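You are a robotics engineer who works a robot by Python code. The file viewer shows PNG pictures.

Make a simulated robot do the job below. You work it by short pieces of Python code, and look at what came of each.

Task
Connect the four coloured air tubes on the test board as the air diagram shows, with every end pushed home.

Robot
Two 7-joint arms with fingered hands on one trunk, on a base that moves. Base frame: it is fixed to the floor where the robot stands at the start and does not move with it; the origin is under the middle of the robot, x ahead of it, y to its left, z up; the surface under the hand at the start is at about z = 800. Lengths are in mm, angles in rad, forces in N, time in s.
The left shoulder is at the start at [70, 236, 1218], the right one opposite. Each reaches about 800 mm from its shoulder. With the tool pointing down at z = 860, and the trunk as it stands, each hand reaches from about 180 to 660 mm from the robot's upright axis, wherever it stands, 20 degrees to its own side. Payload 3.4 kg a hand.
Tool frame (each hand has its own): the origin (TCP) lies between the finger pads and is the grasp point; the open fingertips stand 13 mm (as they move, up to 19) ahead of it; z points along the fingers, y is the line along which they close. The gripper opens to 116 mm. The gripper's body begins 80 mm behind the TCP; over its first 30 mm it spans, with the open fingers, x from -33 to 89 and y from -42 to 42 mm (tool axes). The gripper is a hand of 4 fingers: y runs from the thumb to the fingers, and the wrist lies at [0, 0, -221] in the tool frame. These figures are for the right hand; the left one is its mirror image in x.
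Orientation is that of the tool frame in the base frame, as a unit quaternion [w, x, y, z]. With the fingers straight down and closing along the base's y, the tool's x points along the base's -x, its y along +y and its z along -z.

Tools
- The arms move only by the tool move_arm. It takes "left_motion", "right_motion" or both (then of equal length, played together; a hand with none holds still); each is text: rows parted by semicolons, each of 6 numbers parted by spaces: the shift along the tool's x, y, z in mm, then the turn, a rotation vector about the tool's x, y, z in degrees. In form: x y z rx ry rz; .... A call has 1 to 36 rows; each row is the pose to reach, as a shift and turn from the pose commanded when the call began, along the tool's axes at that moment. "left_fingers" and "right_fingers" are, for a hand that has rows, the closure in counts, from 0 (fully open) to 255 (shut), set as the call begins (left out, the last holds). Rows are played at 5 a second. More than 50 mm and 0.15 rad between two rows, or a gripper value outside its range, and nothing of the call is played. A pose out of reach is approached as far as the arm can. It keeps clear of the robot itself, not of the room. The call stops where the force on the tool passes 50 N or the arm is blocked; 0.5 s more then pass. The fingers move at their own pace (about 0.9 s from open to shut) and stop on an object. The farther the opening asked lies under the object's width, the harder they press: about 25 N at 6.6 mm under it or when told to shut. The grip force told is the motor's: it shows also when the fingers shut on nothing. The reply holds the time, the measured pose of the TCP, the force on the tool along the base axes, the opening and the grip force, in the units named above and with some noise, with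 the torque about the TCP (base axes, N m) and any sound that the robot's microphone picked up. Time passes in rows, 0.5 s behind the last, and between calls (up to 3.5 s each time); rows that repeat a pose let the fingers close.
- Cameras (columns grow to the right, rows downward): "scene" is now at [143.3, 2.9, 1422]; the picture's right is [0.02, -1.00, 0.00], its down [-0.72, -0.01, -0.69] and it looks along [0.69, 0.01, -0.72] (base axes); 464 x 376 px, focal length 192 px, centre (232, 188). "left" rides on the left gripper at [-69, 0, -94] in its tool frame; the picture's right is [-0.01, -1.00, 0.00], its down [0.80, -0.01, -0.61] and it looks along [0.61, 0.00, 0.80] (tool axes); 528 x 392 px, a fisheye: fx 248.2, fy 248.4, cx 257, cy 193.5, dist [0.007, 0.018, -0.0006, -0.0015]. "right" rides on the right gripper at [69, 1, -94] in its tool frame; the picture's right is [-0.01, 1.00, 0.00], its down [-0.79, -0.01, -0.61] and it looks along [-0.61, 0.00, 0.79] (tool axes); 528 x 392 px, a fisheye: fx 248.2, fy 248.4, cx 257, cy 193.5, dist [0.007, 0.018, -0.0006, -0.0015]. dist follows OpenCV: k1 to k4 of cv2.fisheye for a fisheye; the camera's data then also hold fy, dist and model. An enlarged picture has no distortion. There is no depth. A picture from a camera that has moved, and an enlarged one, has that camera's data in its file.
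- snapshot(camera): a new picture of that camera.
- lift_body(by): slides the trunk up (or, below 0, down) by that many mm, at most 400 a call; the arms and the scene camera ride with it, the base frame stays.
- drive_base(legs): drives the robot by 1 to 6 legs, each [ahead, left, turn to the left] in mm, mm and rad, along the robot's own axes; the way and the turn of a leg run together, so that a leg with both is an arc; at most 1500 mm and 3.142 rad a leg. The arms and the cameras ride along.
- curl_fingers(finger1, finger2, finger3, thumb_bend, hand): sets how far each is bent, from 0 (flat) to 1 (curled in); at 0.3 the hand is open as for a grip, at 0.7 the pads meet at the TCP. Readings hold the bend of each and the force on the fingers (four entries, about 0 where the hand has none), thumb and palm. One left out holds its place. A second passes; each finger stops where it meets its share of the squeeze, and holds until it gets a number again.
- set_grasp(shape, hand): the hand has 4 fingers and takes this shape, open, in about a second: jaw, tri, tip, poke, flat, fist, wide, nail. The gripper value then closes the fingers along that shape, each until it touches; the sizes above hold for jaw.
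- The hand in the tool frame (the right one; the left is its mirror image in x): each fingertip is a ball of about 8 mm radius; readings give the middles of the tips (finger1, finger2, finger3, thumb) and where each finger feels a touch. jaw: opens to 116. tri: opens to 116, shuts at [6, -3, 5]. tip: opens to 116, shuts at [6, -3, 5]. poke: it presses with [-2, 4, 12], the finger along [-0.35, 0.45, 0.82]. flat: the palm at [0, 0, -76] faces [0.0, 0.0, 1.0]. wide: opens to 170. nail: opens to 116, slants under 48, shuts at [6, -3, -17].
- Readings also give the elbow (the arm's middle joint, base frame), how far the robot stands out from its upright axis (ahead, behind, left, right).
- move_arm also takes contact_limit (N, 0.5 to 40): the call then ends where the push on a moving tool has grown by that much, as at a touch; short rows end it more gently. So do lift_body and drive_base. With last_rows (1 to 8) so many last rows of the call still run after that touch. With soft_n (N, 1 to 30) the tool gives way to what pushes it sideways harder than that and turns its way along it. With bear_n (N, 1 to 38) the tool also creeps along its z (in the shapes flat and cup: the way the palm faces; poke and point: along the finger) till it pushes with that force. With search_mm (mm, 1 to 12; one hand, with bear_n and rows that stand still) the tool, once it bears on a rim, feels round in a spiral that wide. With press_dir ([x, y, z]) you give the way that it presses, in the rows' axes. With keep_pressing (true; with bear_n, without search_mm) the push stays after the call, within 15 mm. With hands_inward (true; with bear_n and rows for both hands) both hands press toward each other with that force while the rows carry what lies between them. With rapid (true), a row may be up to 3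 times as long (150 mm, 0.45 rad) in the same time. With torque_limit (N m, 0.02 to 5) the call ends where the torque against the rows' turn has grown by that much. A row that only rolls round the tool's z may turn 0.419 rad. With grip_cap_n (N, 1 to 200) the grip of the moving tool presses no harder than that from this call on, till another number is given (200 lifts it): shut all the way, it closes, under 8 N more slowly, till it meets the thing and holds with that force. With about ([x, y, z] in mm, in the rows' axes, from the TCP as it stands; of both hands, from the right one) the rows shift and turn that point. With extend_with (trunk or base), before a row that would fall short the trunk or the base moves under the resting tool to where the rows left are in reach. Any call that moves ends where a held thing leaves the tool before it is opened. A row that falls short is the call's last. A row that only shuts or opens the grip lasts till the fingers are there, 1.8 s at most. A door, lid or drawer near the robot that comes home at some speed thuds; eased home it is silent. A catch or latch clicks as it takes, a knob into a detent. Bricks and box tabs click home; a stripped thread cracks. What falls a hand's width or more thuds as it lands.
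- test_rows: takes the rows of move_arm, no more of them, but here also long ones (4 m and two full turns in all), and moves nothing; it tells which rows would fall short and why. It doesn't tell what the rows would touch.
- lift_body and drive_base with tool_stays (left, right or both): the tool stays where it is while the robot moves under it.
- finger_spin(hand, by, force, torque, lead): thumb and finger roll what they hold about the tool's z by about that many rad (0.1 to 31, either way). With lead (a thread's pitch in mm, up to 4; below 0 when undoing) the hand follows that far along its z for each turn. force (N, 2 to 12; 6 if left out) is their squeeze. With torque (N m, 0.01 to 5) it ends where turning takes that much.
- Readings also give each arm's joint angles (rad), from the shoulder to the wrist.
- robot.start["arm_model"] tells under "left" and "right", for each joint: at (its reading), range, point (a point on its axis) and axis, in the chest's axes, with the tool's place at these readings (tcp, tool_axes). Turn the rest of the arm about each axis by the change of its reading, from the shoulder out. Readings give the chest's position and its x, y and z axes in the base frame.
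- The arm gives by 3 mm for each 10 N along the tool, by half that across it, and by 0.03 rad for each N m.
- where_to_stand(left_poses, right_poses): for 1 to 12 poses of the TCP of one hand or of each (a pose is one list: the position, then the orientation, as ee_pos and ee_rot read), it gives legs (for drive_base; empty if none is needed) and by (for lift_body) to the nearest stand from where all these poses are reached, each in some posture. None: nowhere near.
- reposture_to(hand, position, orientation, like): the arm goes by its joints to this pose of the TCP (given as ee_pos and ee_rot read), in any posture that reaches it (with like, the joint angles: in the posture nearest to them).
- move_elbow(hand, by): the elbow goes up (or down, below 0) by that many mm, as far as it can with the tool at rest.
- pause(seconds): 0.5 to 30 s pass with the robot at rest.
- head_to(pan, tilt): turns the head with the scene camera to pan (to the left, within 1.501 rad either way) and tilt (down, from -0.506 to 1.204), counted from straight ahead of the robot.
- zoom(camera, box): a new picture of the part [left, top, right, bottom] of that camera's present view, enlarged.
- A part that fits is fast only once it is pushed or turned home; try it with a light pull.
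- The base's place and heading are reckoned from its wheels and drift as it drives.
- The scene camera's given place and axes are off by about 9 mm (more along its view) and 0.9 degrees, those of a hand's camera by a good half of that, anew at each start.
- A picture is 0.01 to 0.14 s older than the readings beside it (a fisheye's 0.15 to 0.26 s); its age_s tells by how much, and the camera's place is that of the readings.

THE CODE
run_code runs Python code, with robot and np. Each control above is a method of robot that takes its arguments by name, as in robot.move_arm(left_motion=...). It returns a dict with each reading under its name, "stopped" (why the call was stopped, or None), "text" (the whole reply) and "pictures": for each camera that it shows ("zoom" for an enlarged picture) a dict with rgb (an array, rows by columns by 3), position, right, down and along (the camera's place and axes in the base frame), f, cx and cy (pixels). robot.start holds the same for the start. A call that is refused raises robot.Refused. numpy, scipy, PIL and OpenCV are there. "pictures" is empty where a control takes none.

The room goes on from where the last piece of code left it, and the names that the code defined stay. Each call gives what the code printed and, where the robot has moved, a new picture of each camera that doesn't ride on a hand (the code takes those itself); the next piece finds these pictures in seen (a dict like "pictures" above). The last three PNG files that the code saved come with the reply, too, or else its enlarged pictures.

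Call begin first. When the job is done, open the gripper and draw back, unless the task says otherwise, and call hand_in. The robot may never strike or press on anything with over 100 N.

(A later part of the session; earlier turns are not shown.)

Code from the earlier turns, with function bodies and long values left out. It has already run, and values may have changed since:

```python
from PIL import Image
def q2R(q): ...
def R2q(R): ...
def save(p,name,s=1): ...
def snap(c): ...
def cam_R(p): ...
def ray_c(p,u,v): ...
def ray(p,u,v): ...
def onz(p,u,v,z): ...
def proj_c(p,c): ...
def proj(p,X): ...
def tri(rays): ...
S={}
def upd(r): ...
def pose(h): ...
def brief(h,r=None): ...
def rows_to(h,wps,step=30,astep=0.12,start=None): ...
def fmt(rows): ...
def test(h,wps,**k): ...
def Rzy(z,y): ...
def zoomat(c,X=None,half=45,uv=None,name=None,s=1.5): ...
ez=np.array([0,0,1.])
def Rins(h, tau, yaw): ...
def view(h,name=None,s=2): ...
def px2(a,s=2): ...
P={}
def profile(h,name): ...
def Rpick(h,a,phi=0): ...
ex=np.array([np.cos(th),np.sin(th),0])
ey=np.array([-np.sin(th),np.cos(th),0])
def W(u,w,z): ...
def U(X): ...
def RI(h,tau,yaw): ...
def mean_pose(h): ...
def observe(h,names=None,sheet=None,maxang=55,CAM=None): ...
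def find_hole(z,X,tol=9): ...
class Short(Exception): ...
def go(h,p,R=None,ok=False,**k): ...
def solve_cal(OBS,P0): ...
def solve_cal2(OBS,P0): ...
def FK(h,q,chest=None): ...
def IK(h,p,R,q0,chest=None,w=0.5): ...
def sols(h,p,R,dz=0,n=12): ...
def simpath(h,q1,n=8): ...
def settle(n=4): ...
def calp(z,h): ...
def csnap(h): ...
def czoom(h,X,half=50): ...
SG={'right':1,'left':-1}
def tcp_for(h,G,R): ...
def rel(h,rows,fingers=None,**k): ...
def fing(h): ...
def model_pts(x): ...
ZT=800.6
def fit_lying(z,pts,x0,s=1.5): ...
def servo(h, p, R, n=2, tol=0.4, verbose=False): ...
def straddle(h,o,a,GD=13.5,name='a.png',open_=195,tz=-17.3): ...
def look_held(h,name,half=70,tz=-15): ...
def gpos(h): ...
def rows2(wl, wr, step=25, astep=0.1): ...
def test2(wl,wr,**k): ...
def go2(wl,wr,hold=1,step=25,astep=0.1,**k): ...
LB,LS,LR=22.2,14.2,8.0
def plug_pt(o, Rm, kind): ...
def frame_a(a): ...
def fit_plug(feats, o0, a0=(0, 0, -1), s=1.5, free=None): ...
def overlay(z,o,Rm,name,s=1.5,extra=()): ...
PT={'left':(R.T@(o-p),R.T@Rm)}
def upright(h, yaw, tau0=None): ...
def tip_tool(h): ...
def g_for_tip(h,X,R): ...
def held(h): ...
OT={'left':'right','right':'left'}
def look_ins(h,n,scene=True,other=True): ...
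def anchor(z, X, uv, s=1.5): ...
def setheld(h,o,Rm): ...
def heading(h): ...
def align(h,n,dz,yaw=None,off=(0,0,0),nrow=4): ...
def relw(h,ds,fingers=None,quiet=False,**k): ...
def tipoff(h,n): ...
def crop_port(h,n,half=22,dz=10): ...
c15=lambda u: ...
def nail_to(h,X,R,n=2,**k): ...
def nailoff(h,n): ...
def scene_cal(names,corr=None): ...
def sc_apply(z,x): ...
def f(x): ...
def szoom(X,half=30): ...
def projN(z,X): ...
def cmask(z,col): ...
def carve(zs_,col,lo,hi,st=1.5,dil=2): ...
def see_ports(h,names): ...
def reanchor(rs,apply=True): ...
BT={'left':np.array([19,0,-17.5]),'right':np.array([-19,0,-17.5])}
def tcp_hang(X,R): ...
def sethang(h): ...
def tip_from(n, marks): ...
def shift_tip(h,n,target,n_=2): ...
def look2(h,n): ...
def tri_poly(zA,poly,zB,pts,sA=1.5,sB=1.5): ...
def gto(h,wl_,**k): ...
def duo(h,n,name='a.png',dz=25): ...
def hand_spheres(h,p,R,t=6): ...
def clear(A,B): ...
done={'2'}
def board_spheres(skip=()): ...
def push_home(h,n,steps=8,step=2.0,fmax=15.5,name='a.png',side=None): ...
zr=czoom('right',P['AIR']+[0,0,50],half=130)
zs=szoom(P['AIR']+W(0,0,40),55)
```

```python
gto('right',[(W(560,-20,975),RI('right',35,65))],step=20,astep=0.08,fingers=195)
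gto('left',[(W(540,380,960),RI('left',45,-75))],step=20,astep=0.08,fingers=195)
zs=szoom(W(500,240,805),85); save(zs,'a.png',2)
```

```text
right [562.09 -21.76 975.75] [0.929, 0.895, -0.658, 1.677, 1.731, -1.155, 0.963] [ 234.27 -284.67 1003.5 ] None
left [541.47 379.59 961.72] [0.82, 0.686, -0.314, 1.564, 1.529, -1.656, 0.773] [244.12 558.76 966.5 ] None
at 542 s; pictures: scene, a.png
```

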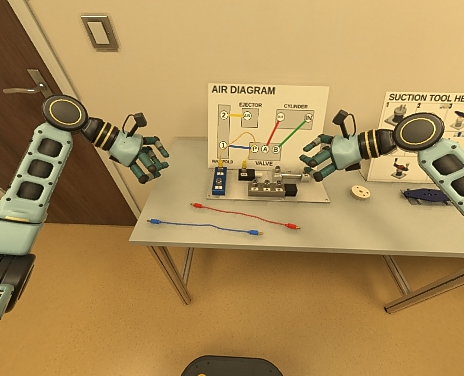

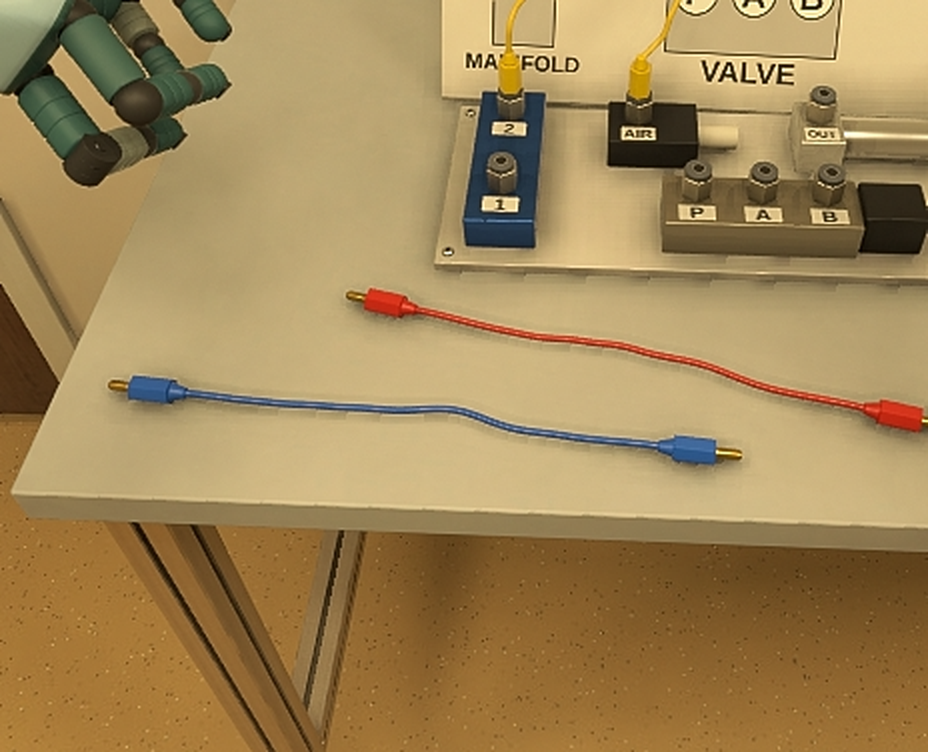

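```python
def rough(z,tip,rel_,s=2):
    t=onz(z,*px2(tip,s),807); r=onz(z,*px2(rel_,s),807); a=(t-r)/np.linalg.norm(t-r); print(U(t),np.degrees(np.arctan2(a@ey,a@ex)),np.linalg.norm(t-r)); return t-a*LS,a
oR,aR=rough(zs,(742,454),(658,445)); oL,aL=rough(zs,(109,385),(188,392))
GD=27.7
def hover(h,o,a,dz=45,name='a.png'):
    R=Rpick(h,a); G=o-a*GD; G[2]=ZT+9
    gto(h,[(G+[0,0,dz+60],R),(G+[0,0,dz],R)],step=20,astep=0.09,fingers=195,hold=2); settle(3)
    z=czoom(h,o-a*8,half=55); save(z,name,1.5); return z
zr=hover('right',oR,aR,name='a.png')
print(clear(hand_spheres('right',*pose('right'),21),hand_spheres('left',oL-aL*GD+[0,0,47]-Rpick('left',aL)@BT['left'],Rpick('left',aL),21)))
```

```text
[457.65  87.93 807.  ] -94.02848711149022 44.39702089776977
[482.99 437.06 807.  ] 87.13703763815732 45.31810960055026
right [460.94 134.59 855.68] [1.319, 0.269, -1.374, 1.555, 1.316, -1.689, 1.326] [ 337.7  -125.74 1029.9 ] None
(27.6, 'cam', 'cam')
at 547 s; pictures: scene, a.png
```

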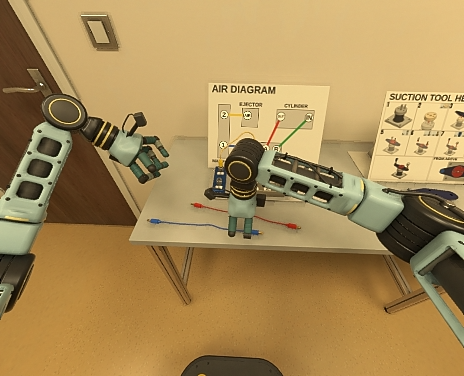

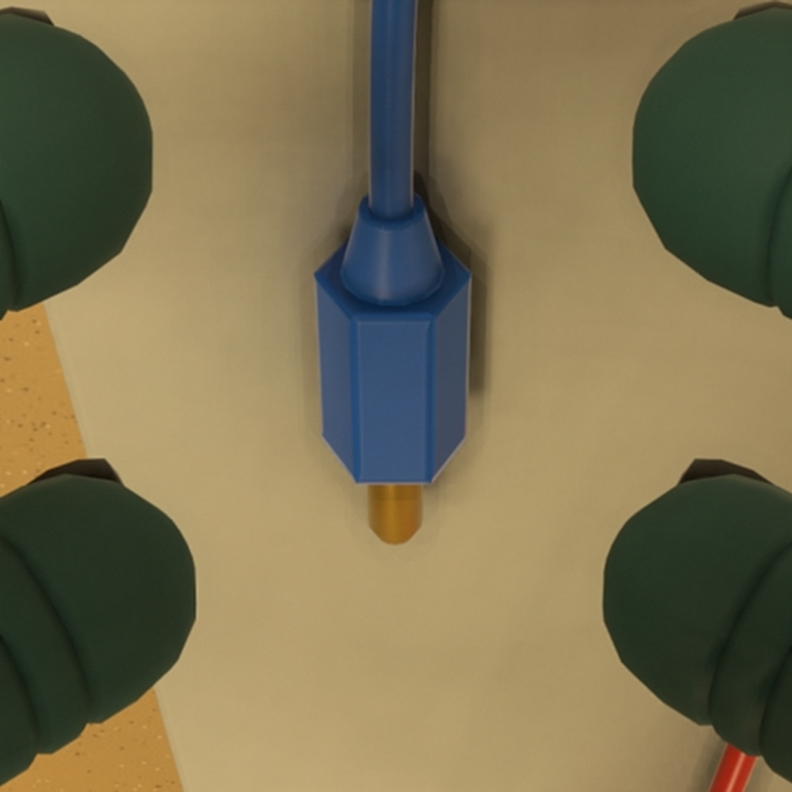

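```python
o,a=fit_lying(zr,[(314,273),(352,319),(433,318),(471,271),(322,435),(357,484),(431,483),(466,433)],[oR[0],oR[1],np.arctan2(aR[1],aR[0]),807])
z=straddle('right',o,a,GD=GD,open_=200)
def lying_R(a): return np.array([np.cross(ez,a),np.cross(a,np.cross(ez,a)),a]).T
overlay(z,o,lying_R(a),'a.png');
```

```text
front face [424.63 200.31 805.52] yaw -81.85430511944612 res 2.7666432459289467
off [ 0.72 -0.9  16.2 ]
stopped in row 12 (right hand): the force on the tool changed by as much as was asked; the commanded pose now lies on the row's line, as far along as the tool got
[-0.21 -0.4  -0.2 ] [0.81 0.55 2.79]
  tips [[19.2, 20.5, -16.7], [-18.6, 19.4, -17.7], [-19.0, -20.9, -18.3], [18.8, -20.7, -17.3]] 
  ff [1.2, 0.0, 0.1, 0.0, 1.1, 0.0] touch [[18.9, 18.9, -7.7], None, None, [19.2, -19.9, -8.1]] bend [0.66, 0.66, 0.66, 0.48] M [0.07, -0.03, 0.0]
at 558 s; pictures: scene, a.png
```

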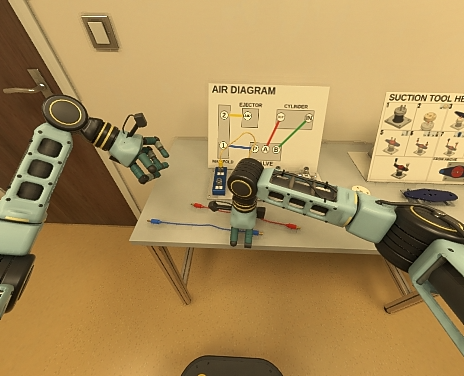

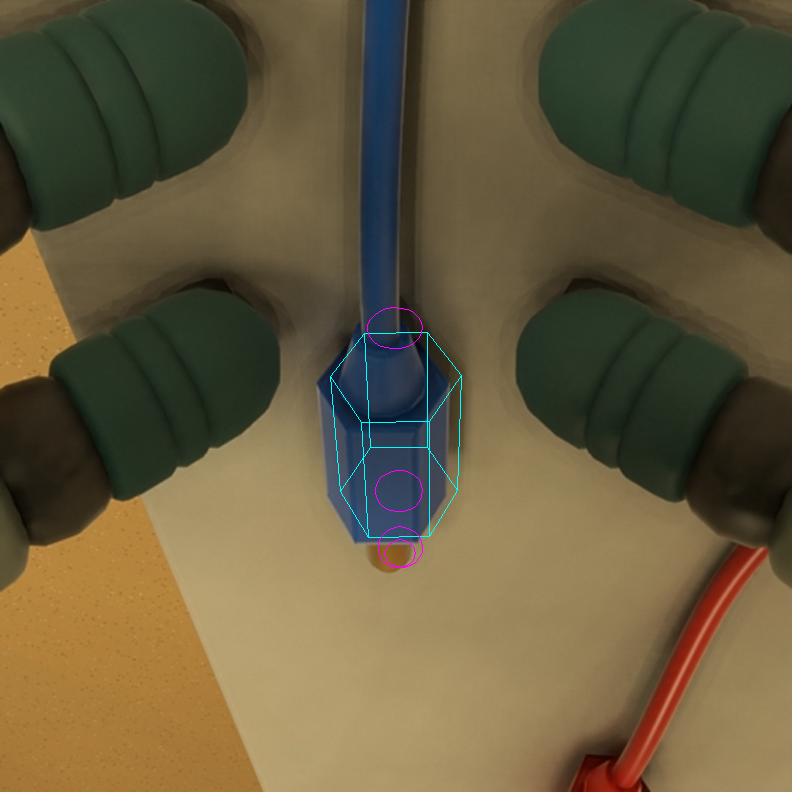

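```python
def pinch_up(h,dy,dx=0,tilt=1.8):
    rel(h,[[dx,dy,-0.3,0,tilt*SG[h],0]]*3)
    rel(h,[[0]*6]*4,bear_n=3)
    rel(h,[[0]*6]*10,bear_n=3,fingers=255,grip_cap_n=15); fing(h)
    p,R=pose(h); t0=czoom(h,p+R@BT[h]+[0,0,-3],half=70)
    rel(h,[[0.15*d*SG[h],0,-d,0,0,0] for d in (4,10,18,26,26,26)]); settle(3); fing(h)
    p,R=pose(h); t1=czoom(h,p+R@BT[h]+[0,0,-3],half=70)
    Image.fromarray(np.hstack([t0['rgb'],t1['rgb']]).astype(np.uint8)).resize((1584,792),Image.BICUBIC).save('a.png')
    zs=szoom(p+R@BT[h],35); save(zs,'b.png',1.5)
pinch_up('right',-1.6)
```

```text
right t 558.7 stop None p [415.1 245.9 792.1] z [ 0.    0.03 -1.  ] y [0.99 0.14 0.01] F [0.0, -1.0, 0.2] w 25.1 gf 0.1
right t 559.7 stop None p [415.5 245.1 791.5] z [ 0.    0.03 -1.  ] y [0.99 0.14 0.01] F [-1.5, 0.6, 4.2] w 25.1 gf 0.1
right t 562.7 stop None p [416.  245.1 791. ] z [ 0.    0.03 -1.  ] y [0.99 0.14 0.01] F [0.0, 1.2, 3.0] w 0.0 gf 14.4
  tips [[19.2, 6.7, -17.3], [-19.3, 8.3, -18.2], [-19.5, -9.0, -18.2], [19.6, -4.6, -18.1]] 
  ff [0.0, 12.7, 12.7, 0.0, 0.0, 0.0] touch [None, [-19.9, 3.7, -17.2], [-19.5, -4.3, -16.0], None] bend [0.76, 0.75, 0.75, 0.55] M [-0.07, 0.01, -0.03]
right t 564.6 stop None p [415.7 249.8 815.6] z [ 0.    0.04 -1.  ] y [0.99 0.14 0.01] F [-0.3, 0.7, 1.0] w 0.0 gf 5.3
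  tips [[19.0, 6.8, -16.8], [-18.8, 7.5, -17.1], [-18.9, -9.1, -17.1], [19.4, -5.2, -17.7]] 
  ff [0.1, 4.3, 4.4, 0.0, 0.0, 0.1] touch [None, [-20.2, 2.5, -15.2], [-19.9, -4.6, -14.4], None] bend [0.75, 0.75, 0.74, 0.55] M [-0.01, 0.0, -0.02]
at 566 s; pictures: scene, a.png, b.png
```

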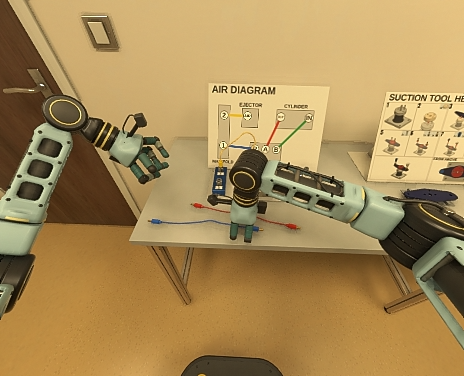

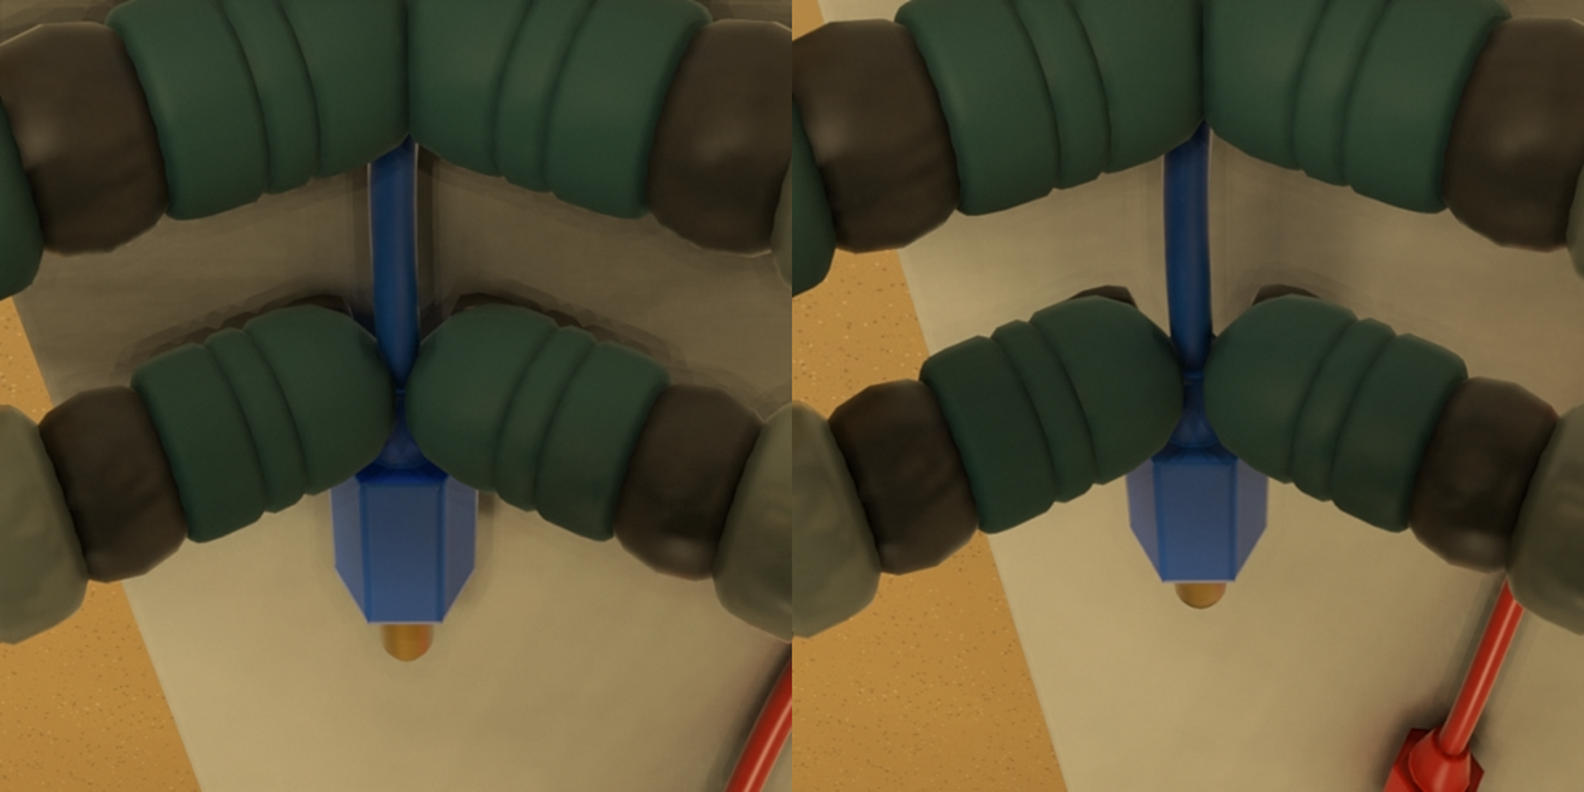

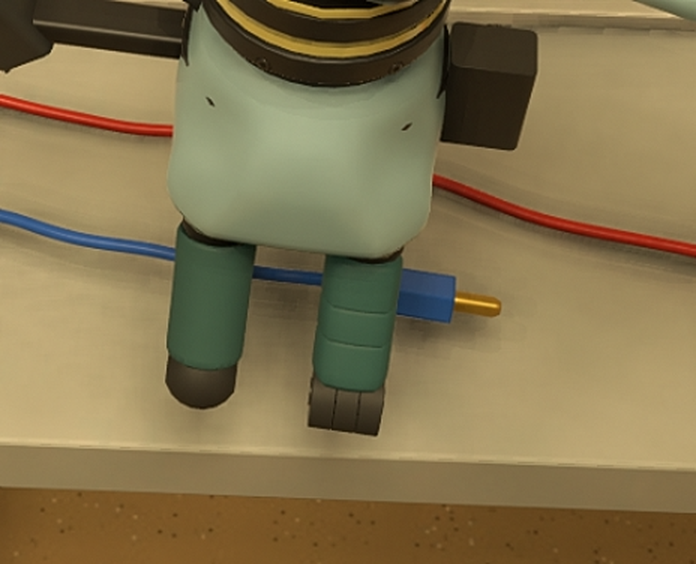

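```python
g0=gpos('right'); print(U(g0))
gto('right',[(g0+W(0,6,25),RI('right',62,86))],step=8,astep=0.06); fing('right')
zl=hover('left',oL,aL,name='a.png')
print(clear(hand_spheres('right',*pose('right')),hand_spheres('left',*pose('left'),21)))
```

```text
[458.84 132.55 832.33]
right [458.02 136.65 858.36] [1.114, 0.548, -1.178, 1.792, 1.384, -1.33, 1.208] [ 296.8 -201.6  995. ] None
  tips [[19.0, 6.8, -16.8], [-18.8, 7.5, -17.1], [-18.9, -9.1, -17.1], [19.4, -5.2, -17.7]] 
  ff [0.1, 3.9, 4.0, 0.0, 0.0, 0.0] touch [None, [-20.1, 2.6, -14.8], [-19.8, -4.0, -15.6], None] bend [0.75, 0.75, 0.74, 0.55] M [-0.03, 0.01, 0.02]
left [479.43 395.82 855.05] [1.147, 0.855, -1.145, 1.773, 1.316, -1.717, 0.784] [ 253.01  581.36 1026.  ] None
(82.4, 'cam', 'cam')
at 573 s; pictures: scene, a.png
```

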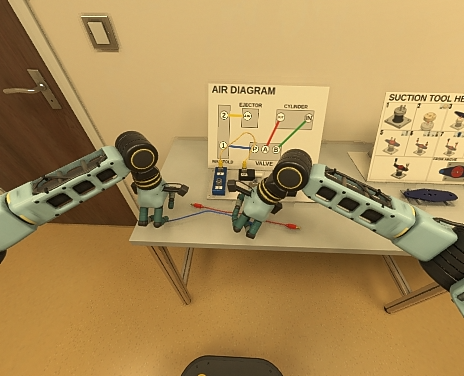

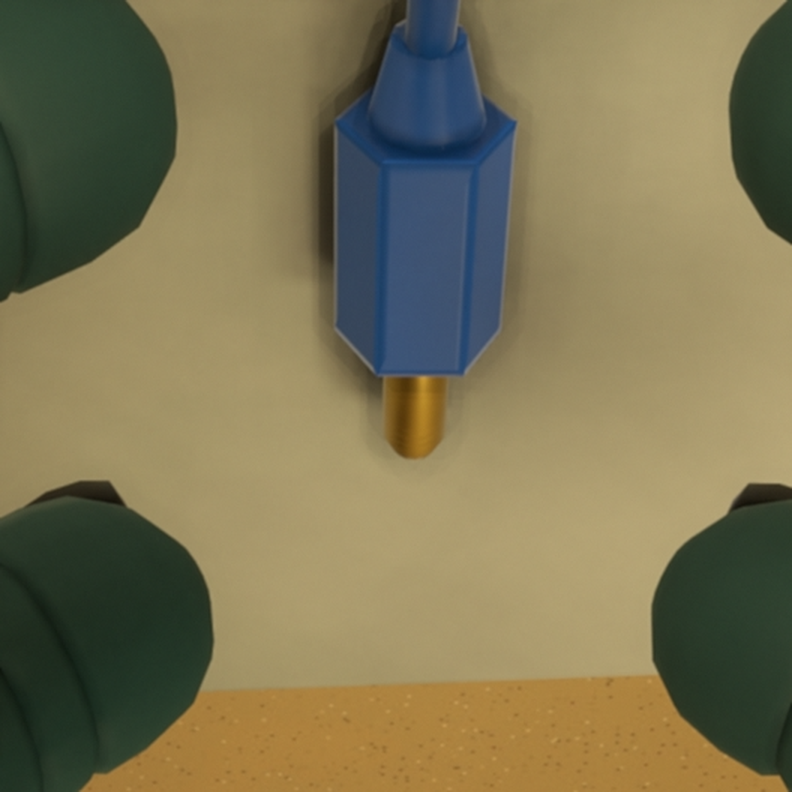

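```python
o,a=fit_lying(zl,[(334,120),(383,163),(474,165),(517,121),(335,328),(376,375),(464,376),(501,329)],[oL[0],oL[1],np.arctan2(aL[1],aL[0]),807])
z=straddle('left',o,a,GD=GD,open_=200)
overlay(z,o,lying_R(a),'a.png');
```

```text
front face [377.32 505.02 804.7 ] yaw 100.08432254213977 res 2.297979110784695
off [ 0.9  -0.24 15.7 ]
stopped in row 12 (left hand): the force on the tool changed by as much as was asked; the commanded pose now lies on the row's line, as far along as the tool got
[ 0.5  -0.14  0.13] [ 0.1   0.04 -0.11]
  tips [[-18.8, 20.8, -18.4], [18.8, 21.2, -16.3], [19.6, -21.2, -17.3], [-19.1, -21.2, -16.7]] 
  ff [0.0, 0.0, 0.1, 0.1, 0.0, 0.0] touch [None, [22.4, 3.2, -9.3], [23.1, -4.5, -10.3], None] bend [0.65, 0.66, 0.66, 0.48] M [-0.01, -0.04, -0.01]
at 584 s; pictures: scene, a.png
```

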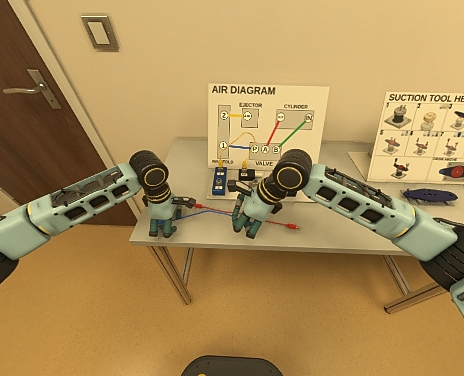

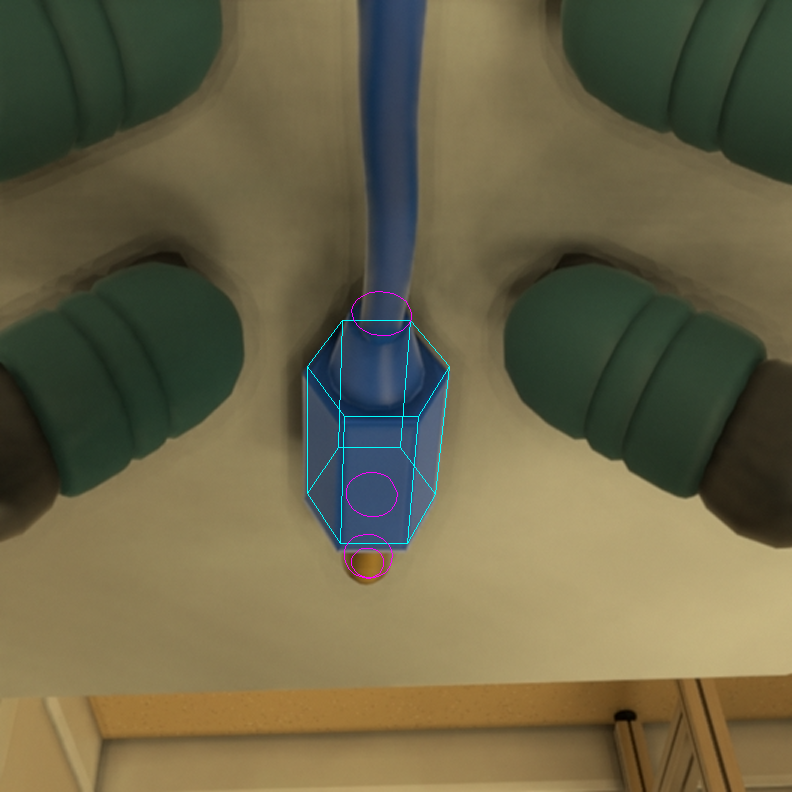

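```python
pinch_up('left',0,dx=0.8,tilt=0.8); fing('right')
```

```text
left t 584.5 stop None p [386.  458.8 792.5] z [ 0.   -0.02 -1.  ] y [0.98 0.17 0.  ] F [-0.3, -1.2, 2.6] w 26.0 gf 0.1
left t 585.7 stop None p [385.8 458.9 792.2] z [ 0.   -0.01 -1.  ] y [ 0.98  0.17 -0.  ] F [-0.8, -0.1, 2.2] w 26.0 gf 0.0
left t 588.7 stop None p [386.8 459.3 791.3] z [ 0.   -0.01 -1.  ] y [ 0.98  0.17 -0.  ] F [0.4, -1.3, 3.7] w 0.0 gf 15.1
  tips [[-18.8, 6.2, -19.2], [18.7, 8.5, -17.6], [19.2, -7.9, -17.8], [-19.1, -5.7, -19.6]] 
  ff [0.0, 12.0, 11.0, 0.1, 0.0, 0.0] touch [None, [19.6, 3.4, -15.8], [19.6, -2.5, -15.8], None] bend [0.77, 0.75, 0.75, 0.56] M [0.1, 0.01, -0.04]
left t 590.1 stop None p [387.5 456.7 814.3] z [ 0.   -0.02 -1.  ] y [ 0.98  0.17 -0.  ] F [0.9, 0.3, -0.1] w 0.0 gf 15.2
  tips [[-18.8, 6.2, -19.2], [18.7, 8.5, -17.6], [19.2, -7.9, -17.8], [-19.1, -5.7, -19.6]] 
  ff [0.1, 9.5, 8.5, 0.1, 0.1, 0.0] touch [None, [20.3, 2.5, -15.4], [19.9, -2.9, -16.3], None] bend [0.77, 0.75, 0.75, 0.56] M [-0.03, -0.01, 0.01]
  tips [[19.0, 6.8, -16.8], [-18.8, 7.5, -17.1], [-18.9, -9.1, -17.1], [19.4, -5.2, -17.7]] 
  ff [0.0, 3.4, 3.5, 0.0, 0.0, 0.0] touch [None, [-19.6, 3.6, -14.1], [-19.8, -3.6, -14.4], None] bend [0.75, 0.75, 0.75, 0.55] M [-0.01, 0.0, 0.0]
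at 592 s; pictures: scene, a.png, b.png
```

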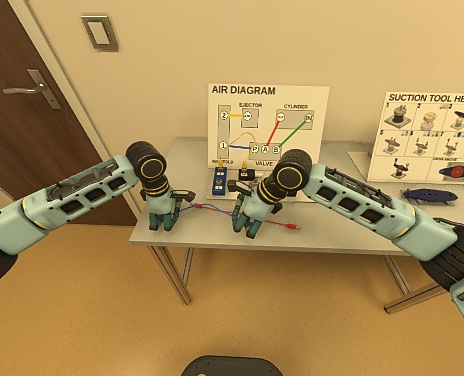

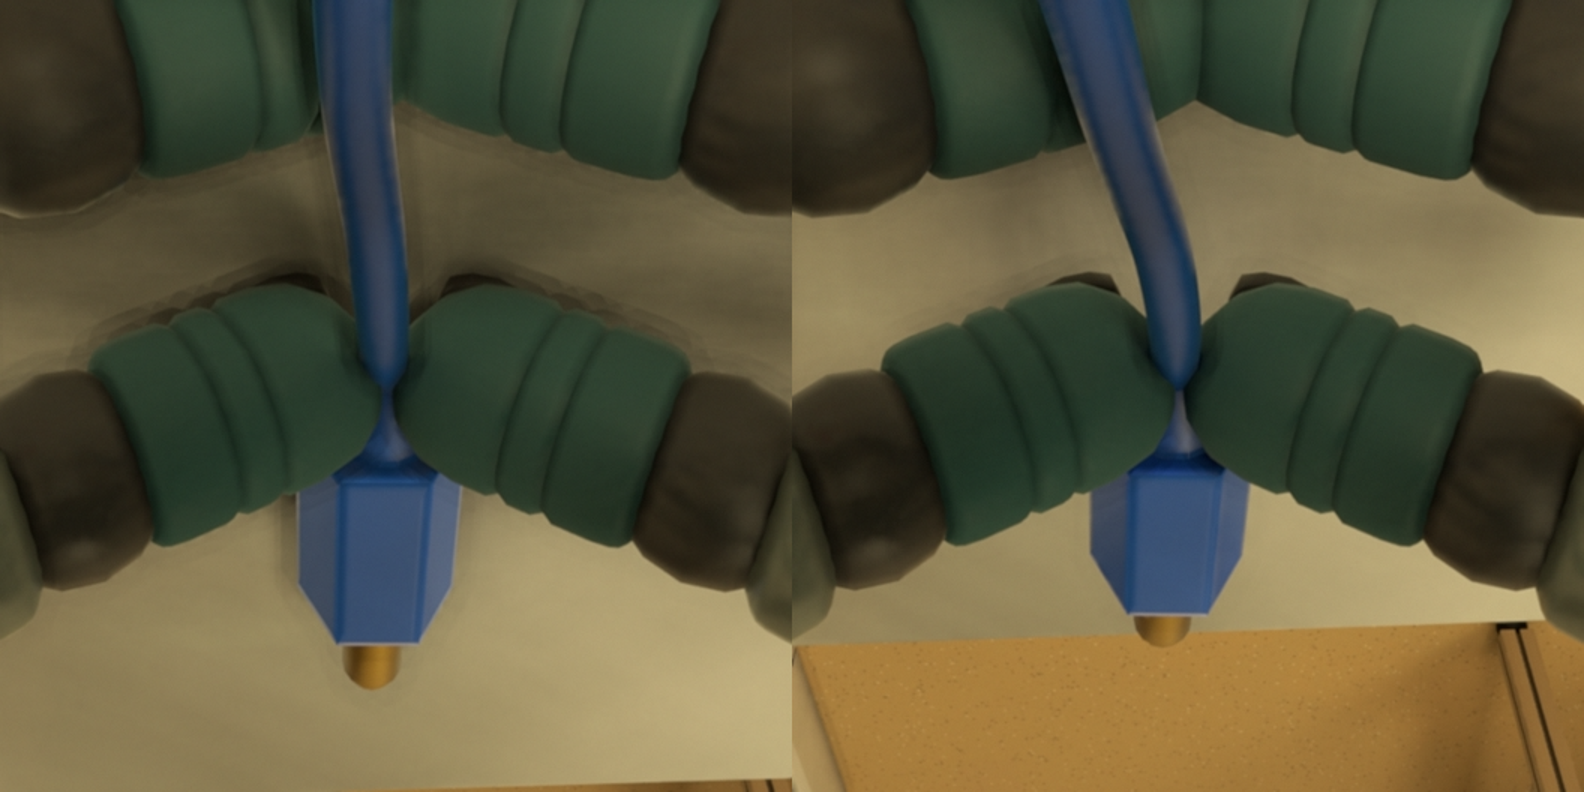

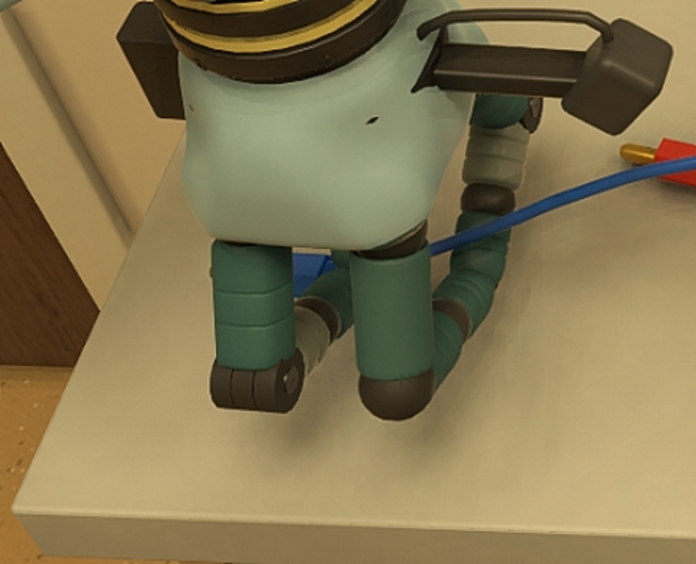

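```python
print(U(gpos('left')),U(gpos('right')))
wl=[(W(485,365,880),RI('left',62,-88)),(W(520,310,925),RI('left',35,-70))]
wr=[(W(465,135,885),RI('right',58,85)),(W(505,105,925),RI('right',35,70))]
if test2(wl,wr,step=10,astep=0.06): go2(wl,wr,step=10,astep=0.06)
for h in('left','right'):
    r=upd(robot.move_elbow(hand=h,by=-70)); print(h,S[h+'_joint angles'],U(np.array(S[h+'_elbow'])),S[h+'_finger forces'])
zs=szoom((gpos('left')+gpos('right'))/2,70); save(zs,'a.png',2)
```

```text
[479.61 379.48 831.54] [458.1  136.53 858.55]
18 rows
every row is in reach
left G [519.53 310.02 927.77] q [0.831, 0.976, -0.752, 1.808, 1.799, -1.028, 0.871] F [0.6, -0.6, -0.2] ff [0.1, 3.9, 3.9, 0.1] elb [205.9  604.71 996.1 ]
right G [506.03 105.87 923.38] q [0.92, 0.792, -0.915, 1.906, 1.499, -0.93, 1.204] F [-0.4, 0.0, -0.3] ff [0.1, 3.1, 3.3, 0.0] elb [ 247.26 -260.74  985.7 ]
left [0.579, 0.691, -0.328, 1.81, 1.518, -1.332, 0.902] [206.29 560.12 926.7 ] [0.0, 3.8, 3.9, 0.0, 0.1, 0.1]
right [0.63, 0.522, -0.515, 1.906, 1.267, -1.248, 1.138] [ 235.71 -205.64  911.5 ] [0.0, 3.1, 3.1, 0.0, 0.0, 0.0]
at 598 s; pictures: scene, a.png
```

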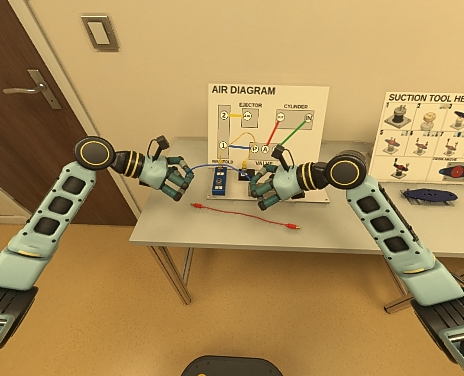

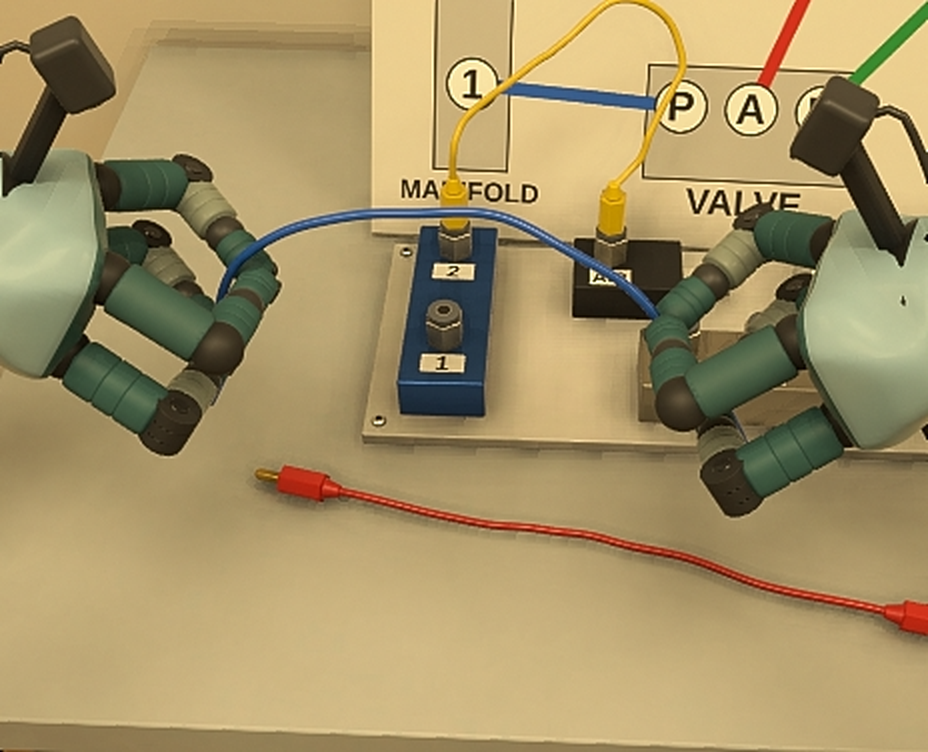

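```python
wl=[(W(585,245,925),RI('left',14,-52))]; wr=[(W(560,75,925),RI('right',12,52))]
if test2(wl,wr,step=8,astep=0.05): go2(wl,wr,step=8,astep=0.05)
settle(4)
def both_views(h,name):
    g=gpos(h); own=czoom(h,g-[0,0,14],half=55); oth=czoom(OT[h],g-[0,0,20],half=28)
    Image.fromarray(np.hstack([own['rgb'],oth['rgb']]).astype(np.uint8)).resize((1584,792),Image.BICUBIC).save(name); return own,oth
VL=both_views('left','a.png'); VR=both_views('right','b.png')
```

```text
12 rows
every row is in reach
left G [585.12 245.12 924.08] q [0.445, 0.449, -0.335, 1.777, 1.257, -0.833, 0.972] F [-0.5, -0.6, -0.2] ff [0.0, 3.5, 3.4, 0.0] elb [200.16 498.46 880.  ]
right G [558.03  72.15 925.83] q [0.337, 0.487, -0.323, 1.927, 1.189, -0.778, 1.061] F [0.2, 0.8, 0.6] ff [0.0, 11.4, 11.5, 0.1] elb [ 179.71 -201.21  868.8 ]
at 604 s; pictures: scene, a.png, b.png
```

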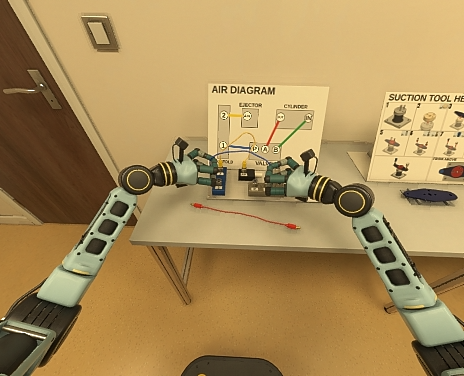

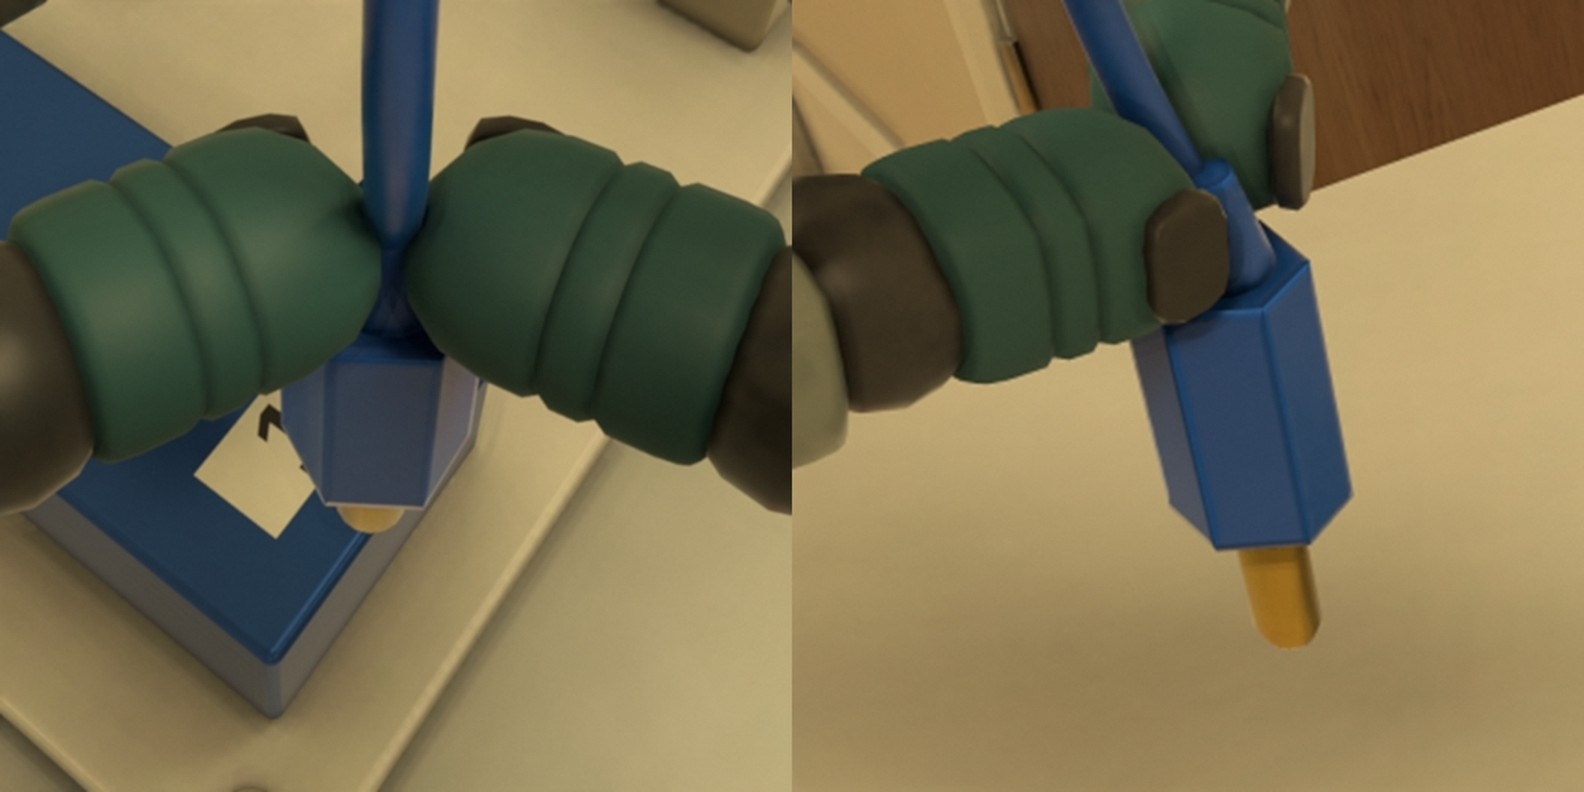

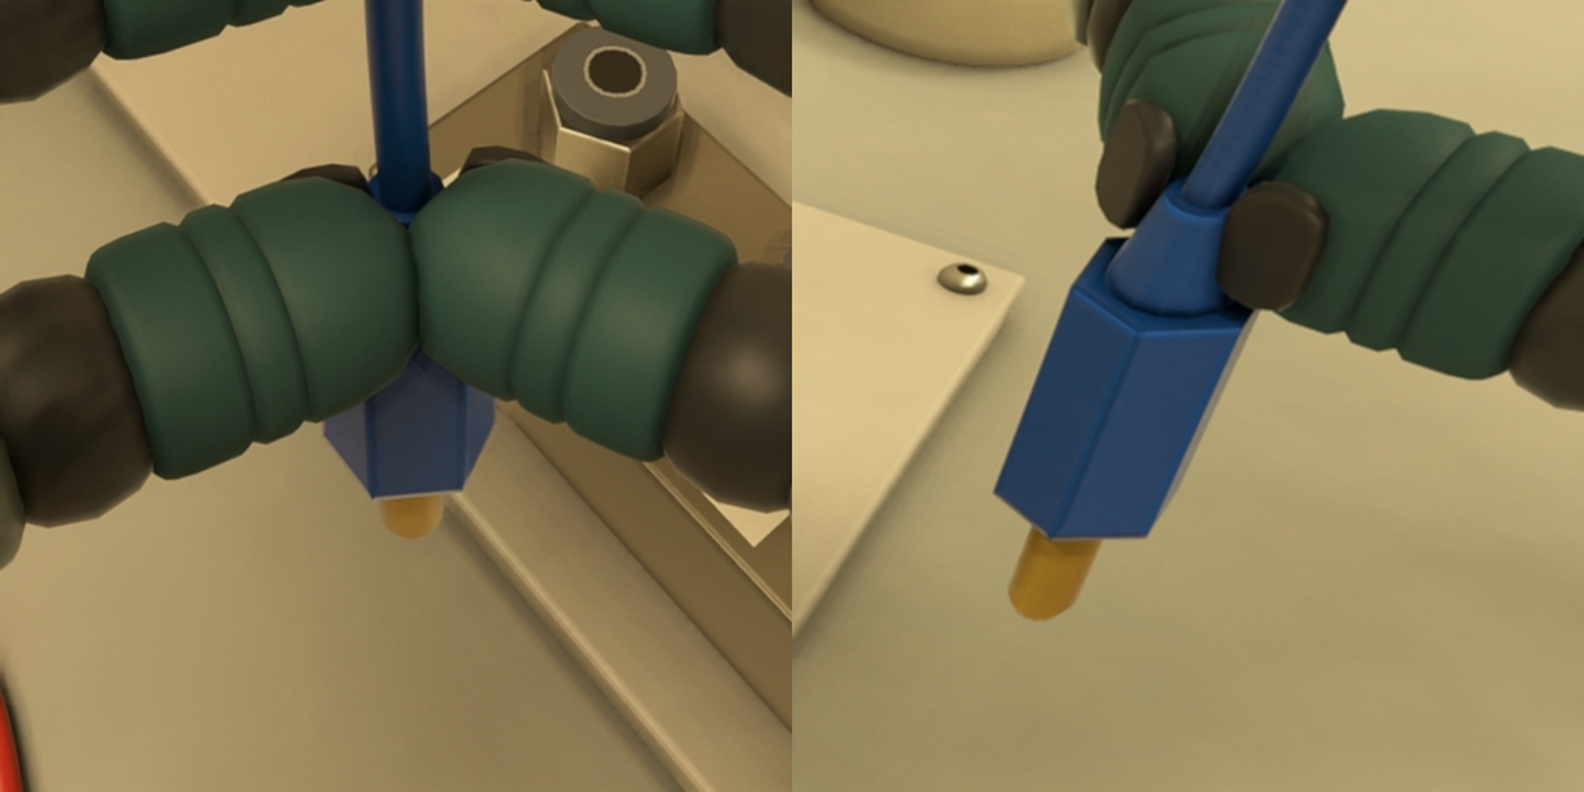

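```python
O=lambda u:(u[0]-792,u[1])
def fit_held(h,V,own_r=(),own_f=(),rel=None,tip=None,oth_r=(),oth_f=(),own_rel=None,free=True,o0=None):
    a,b=V
    feats=[(a,'r',u) for u in own_r]+[(a,'f',u) for u in own_f]+[(b,'r',O(u)) for u in oth_r]+[(b,'f',O(u)) for u in oth_f]
    if rel: feats.append((b,'rel',O(rel)))
    if tip: feats.append((b,'tip',O(tip)))
    if own_rel: feats.append((a,'rel',own_rel))
    if o0 is None:
        o0=tri([ray(a,*px2(np.mean([own_f[0],own_f[-1]],0),1.5)),ray(b,*px2(O(np.mean([oth_f[0],oth_f[-1]],0)),1.5))])[0]
    o,Rm=fit_plug(feats,o0,free=b if free else None); setheld(h,o,Rm); print('cone in tool',PT[h][0]-PT[h][1][:,2]*27.7); return o,Rm
fit_held('right',VR,own_f=[(323,433),(372,498),(463,490),(494,415)],rel=(1207,205),tip=(1040,606),oth_r=[(1072,288),(1134,334),(1240,328),(1107,243)],oth_f=[(994,492),(1050,538),(1146,536)])
fit_held('left',VL,own_r=[(331,362),(441,363)],own_f=[(283,432),(325,503),(424,507),(472,440)],rel=(1210,172),tip=(1291,634),oth_r=[(1263,311),(1310,262),(1163,322)],oth_f=[(1170,503),(1214,549),(1308,545),(1353,495)])
Ri=upright('right',40); RLi=upright('left',-50)
print(clear(hand_spheres('right',P['P']+[0,0,-14]-Ri@tip_tool('right'),Ri,8),board_spheres(['P'])))
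wr=[(g_for_tip('right',P['P']+W(-15,-10,25),Ri),Ri),(g_for_tip('right',P['P']+W(0,0,10),Ri),Ri)]
wl=[(W(580,265,925),RI('left',14,-55)),(W(575,275,920),RI('left',14,-58))]
test2(wl,wr,step=8,astep=0.05)
```

```text
fit res [0.8 0.9 1.2 2.1 0.8 1.1 1.5 3.1 0.5 1.3 1.1 4.2 1.1] view off [-0.16 -1.32 -0.76] tip [557.95  70.78 884.71] axis [-0.12 -0.17 -0.98] tilt 11.9
in tool [-45.38   0.63 -10.15] [-1.    0.01  0.  ]
cone in tool [-17.68   0.38 -10.19]
fit res [ 3.9  0.2  2.1  3.4  4.7  1.6  0.7  0.8  5.5  1.6  1.6  0.6  0.8 10.5  0.9] view off [0.12 2.19 0.27] tip [585.66 244.97 879.93] axis [-0.06  0.09 -0.99] tilt 6.5
in tool [47.6   0.19 -8.43] [0.99 0.   0.13]
cone in tool [ 20.12   0.08 -11.91]
(17.1, 'lo+', 'A')
10 rows
every row is in reach
at 604 s; pictures: scene
```

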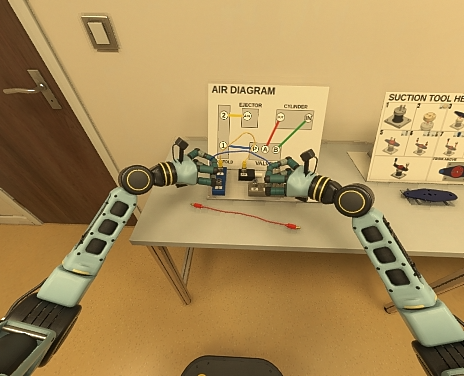

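```python
go2(wl,wr,step=8,astep=0.05,contact_limit=5)
servo('right',P['P']+[0,0,8]-Ri@tip_tool('right'),Ri,n=1); fing('right'); print(tipoff('right','P'))
def port_views(h,n,name='a.png'):
    o,Rm=held(h); own=czoom(h,o,half=50); oth=czoom(OT[h],(o+P[n])/2+[0,0,6],half=28)
    ims=[overlay(own,o,Rm,None,extra=[(P[n],3.6),(P[n],7.8)]),overlay(oth,o,Rm,None,extra=[(P[n],3.6)])]
    Image.fromarray(np.hstack(ims)).save(name); return own,oth
V=port_views('right','P')
```

```text
left G [574.89 274.93 919.91] q [0.433, 0.506, -0.269, 1.733, 1.471, -0.941, 0.792] F [0.2, -0.3, -0.6] ff [0.0, 3.4, 3.4, 0.0] elb [193.29 514.77 886.4 ]
right G [615.84 106.68 910.34] q [0.344, 0.262, -0.391, 1.709, 1.035, -0.428, 0.972] F [0.6, 1.5, 0.2] ff [0.0, 12.0, 11.4, 0.0] elb [ 188.93 -144.44  853.1 ]
  tips [[19.0, 6.8, -16.8], [-18.4, 6.8, -16.7], [-19.3, -6.1, -20.4], [18.9, -5.1, -18.2]] 
  ff [0.0, 12.0, 11.3, 0.1, 0.0, 0.0] touch [None, [-23.0, 3.9, -10.2], [-22.3, -3.2, -11.7], None] bend [0.76, 0.75, 0.77, 0.56] M [-0.02, 0.02, -0.05]
[-0.39  0.97  8.46]
at 611 s; pictures: scene, a.png
```

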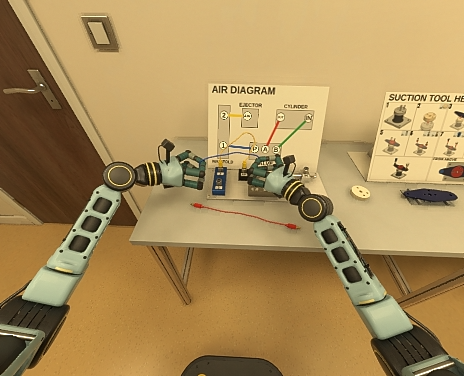

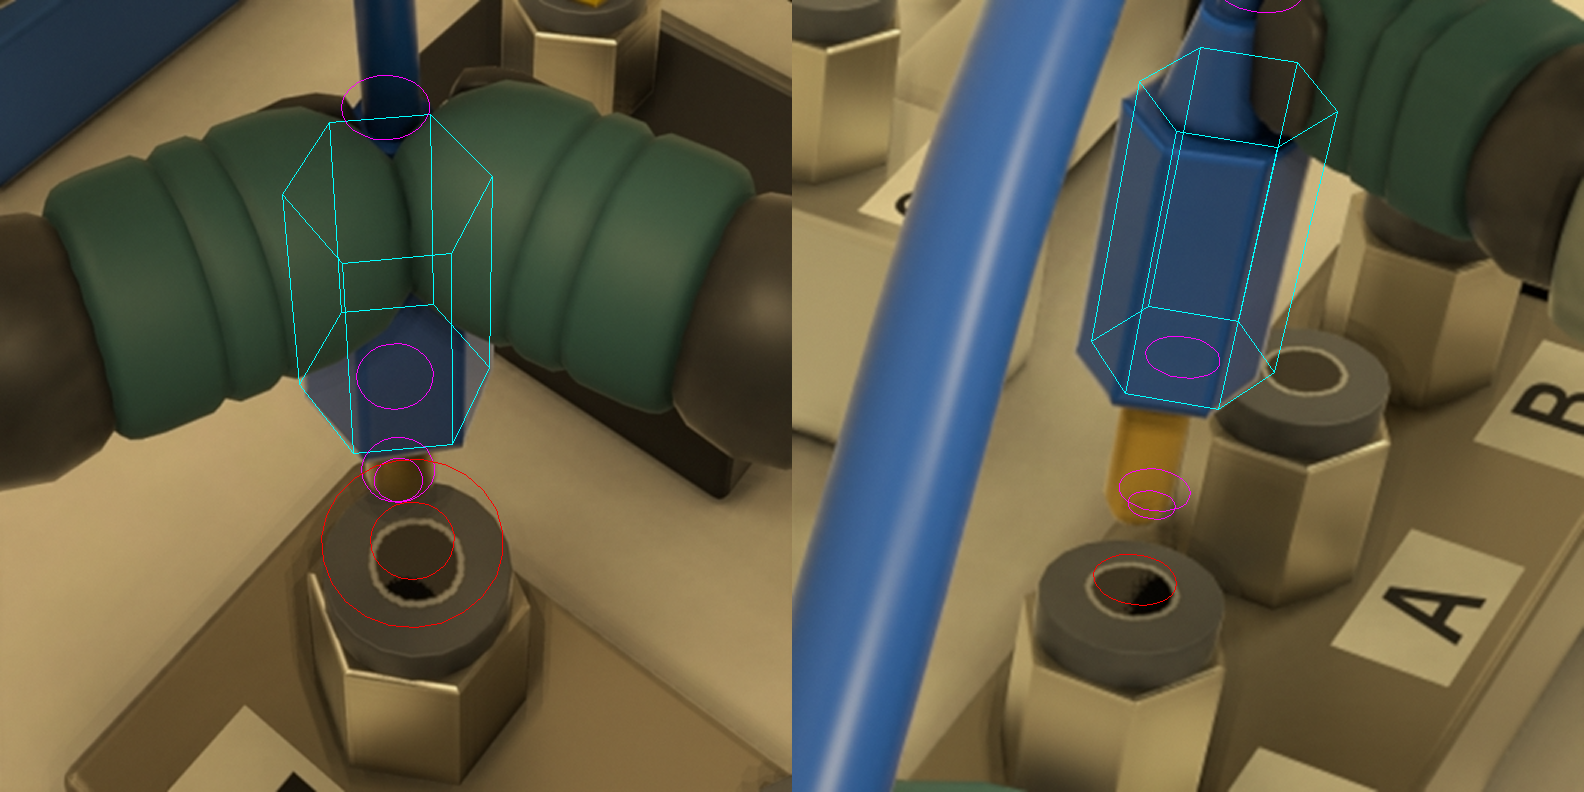

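```python
own,oth=V
oa=anchor(own,P['P'],(416,562)); ob=anchor(oth,P['P'],O((1133,590)))
o0,_=held('right')
feats=[(oa,'f',u) for u in [(361,460),(463,445),(492,368)]]+[(ob,'tip',O((1141,508)))]+[(ob,'r',O(u)) for u in[(1124,99),(1166,153),(1268,158)]]+[(ob,'f',O(u)) for u in[(1077,352),(1113,405),(1206,417)]]
o,Rm=fit_plug(feats,o0); print(U(o+Rm[:,2]*LS-P['P']), tipoff('right','P'))
ims=[overlay(oa,o,Rm,None,extra=[(P['P'],3.6),(P['P'],7.8)]),overlay(ob,o,Rm,None,extra=[(P['P'],3.6)])]
Image.fromarray(np.hstack(ims)).save('a.png')
```

```text
anchor shift [0.66 1.43 0.9 ]
anchor shift [ 0.34 -0.45  0.76]
fit res [1.7 1.8 0.9 1.7 1.4 2.  3.2 0.3 1.4 1.8] view off [0. 0. 0.] tip [621.73 111.11 867.92] axis [ 0.01 -0.03 -1.  ] tilt 1.9
[0.62 1.24 9.05] [-0.39  0.97  8.46]
at 611 s; pictures: a.png
```

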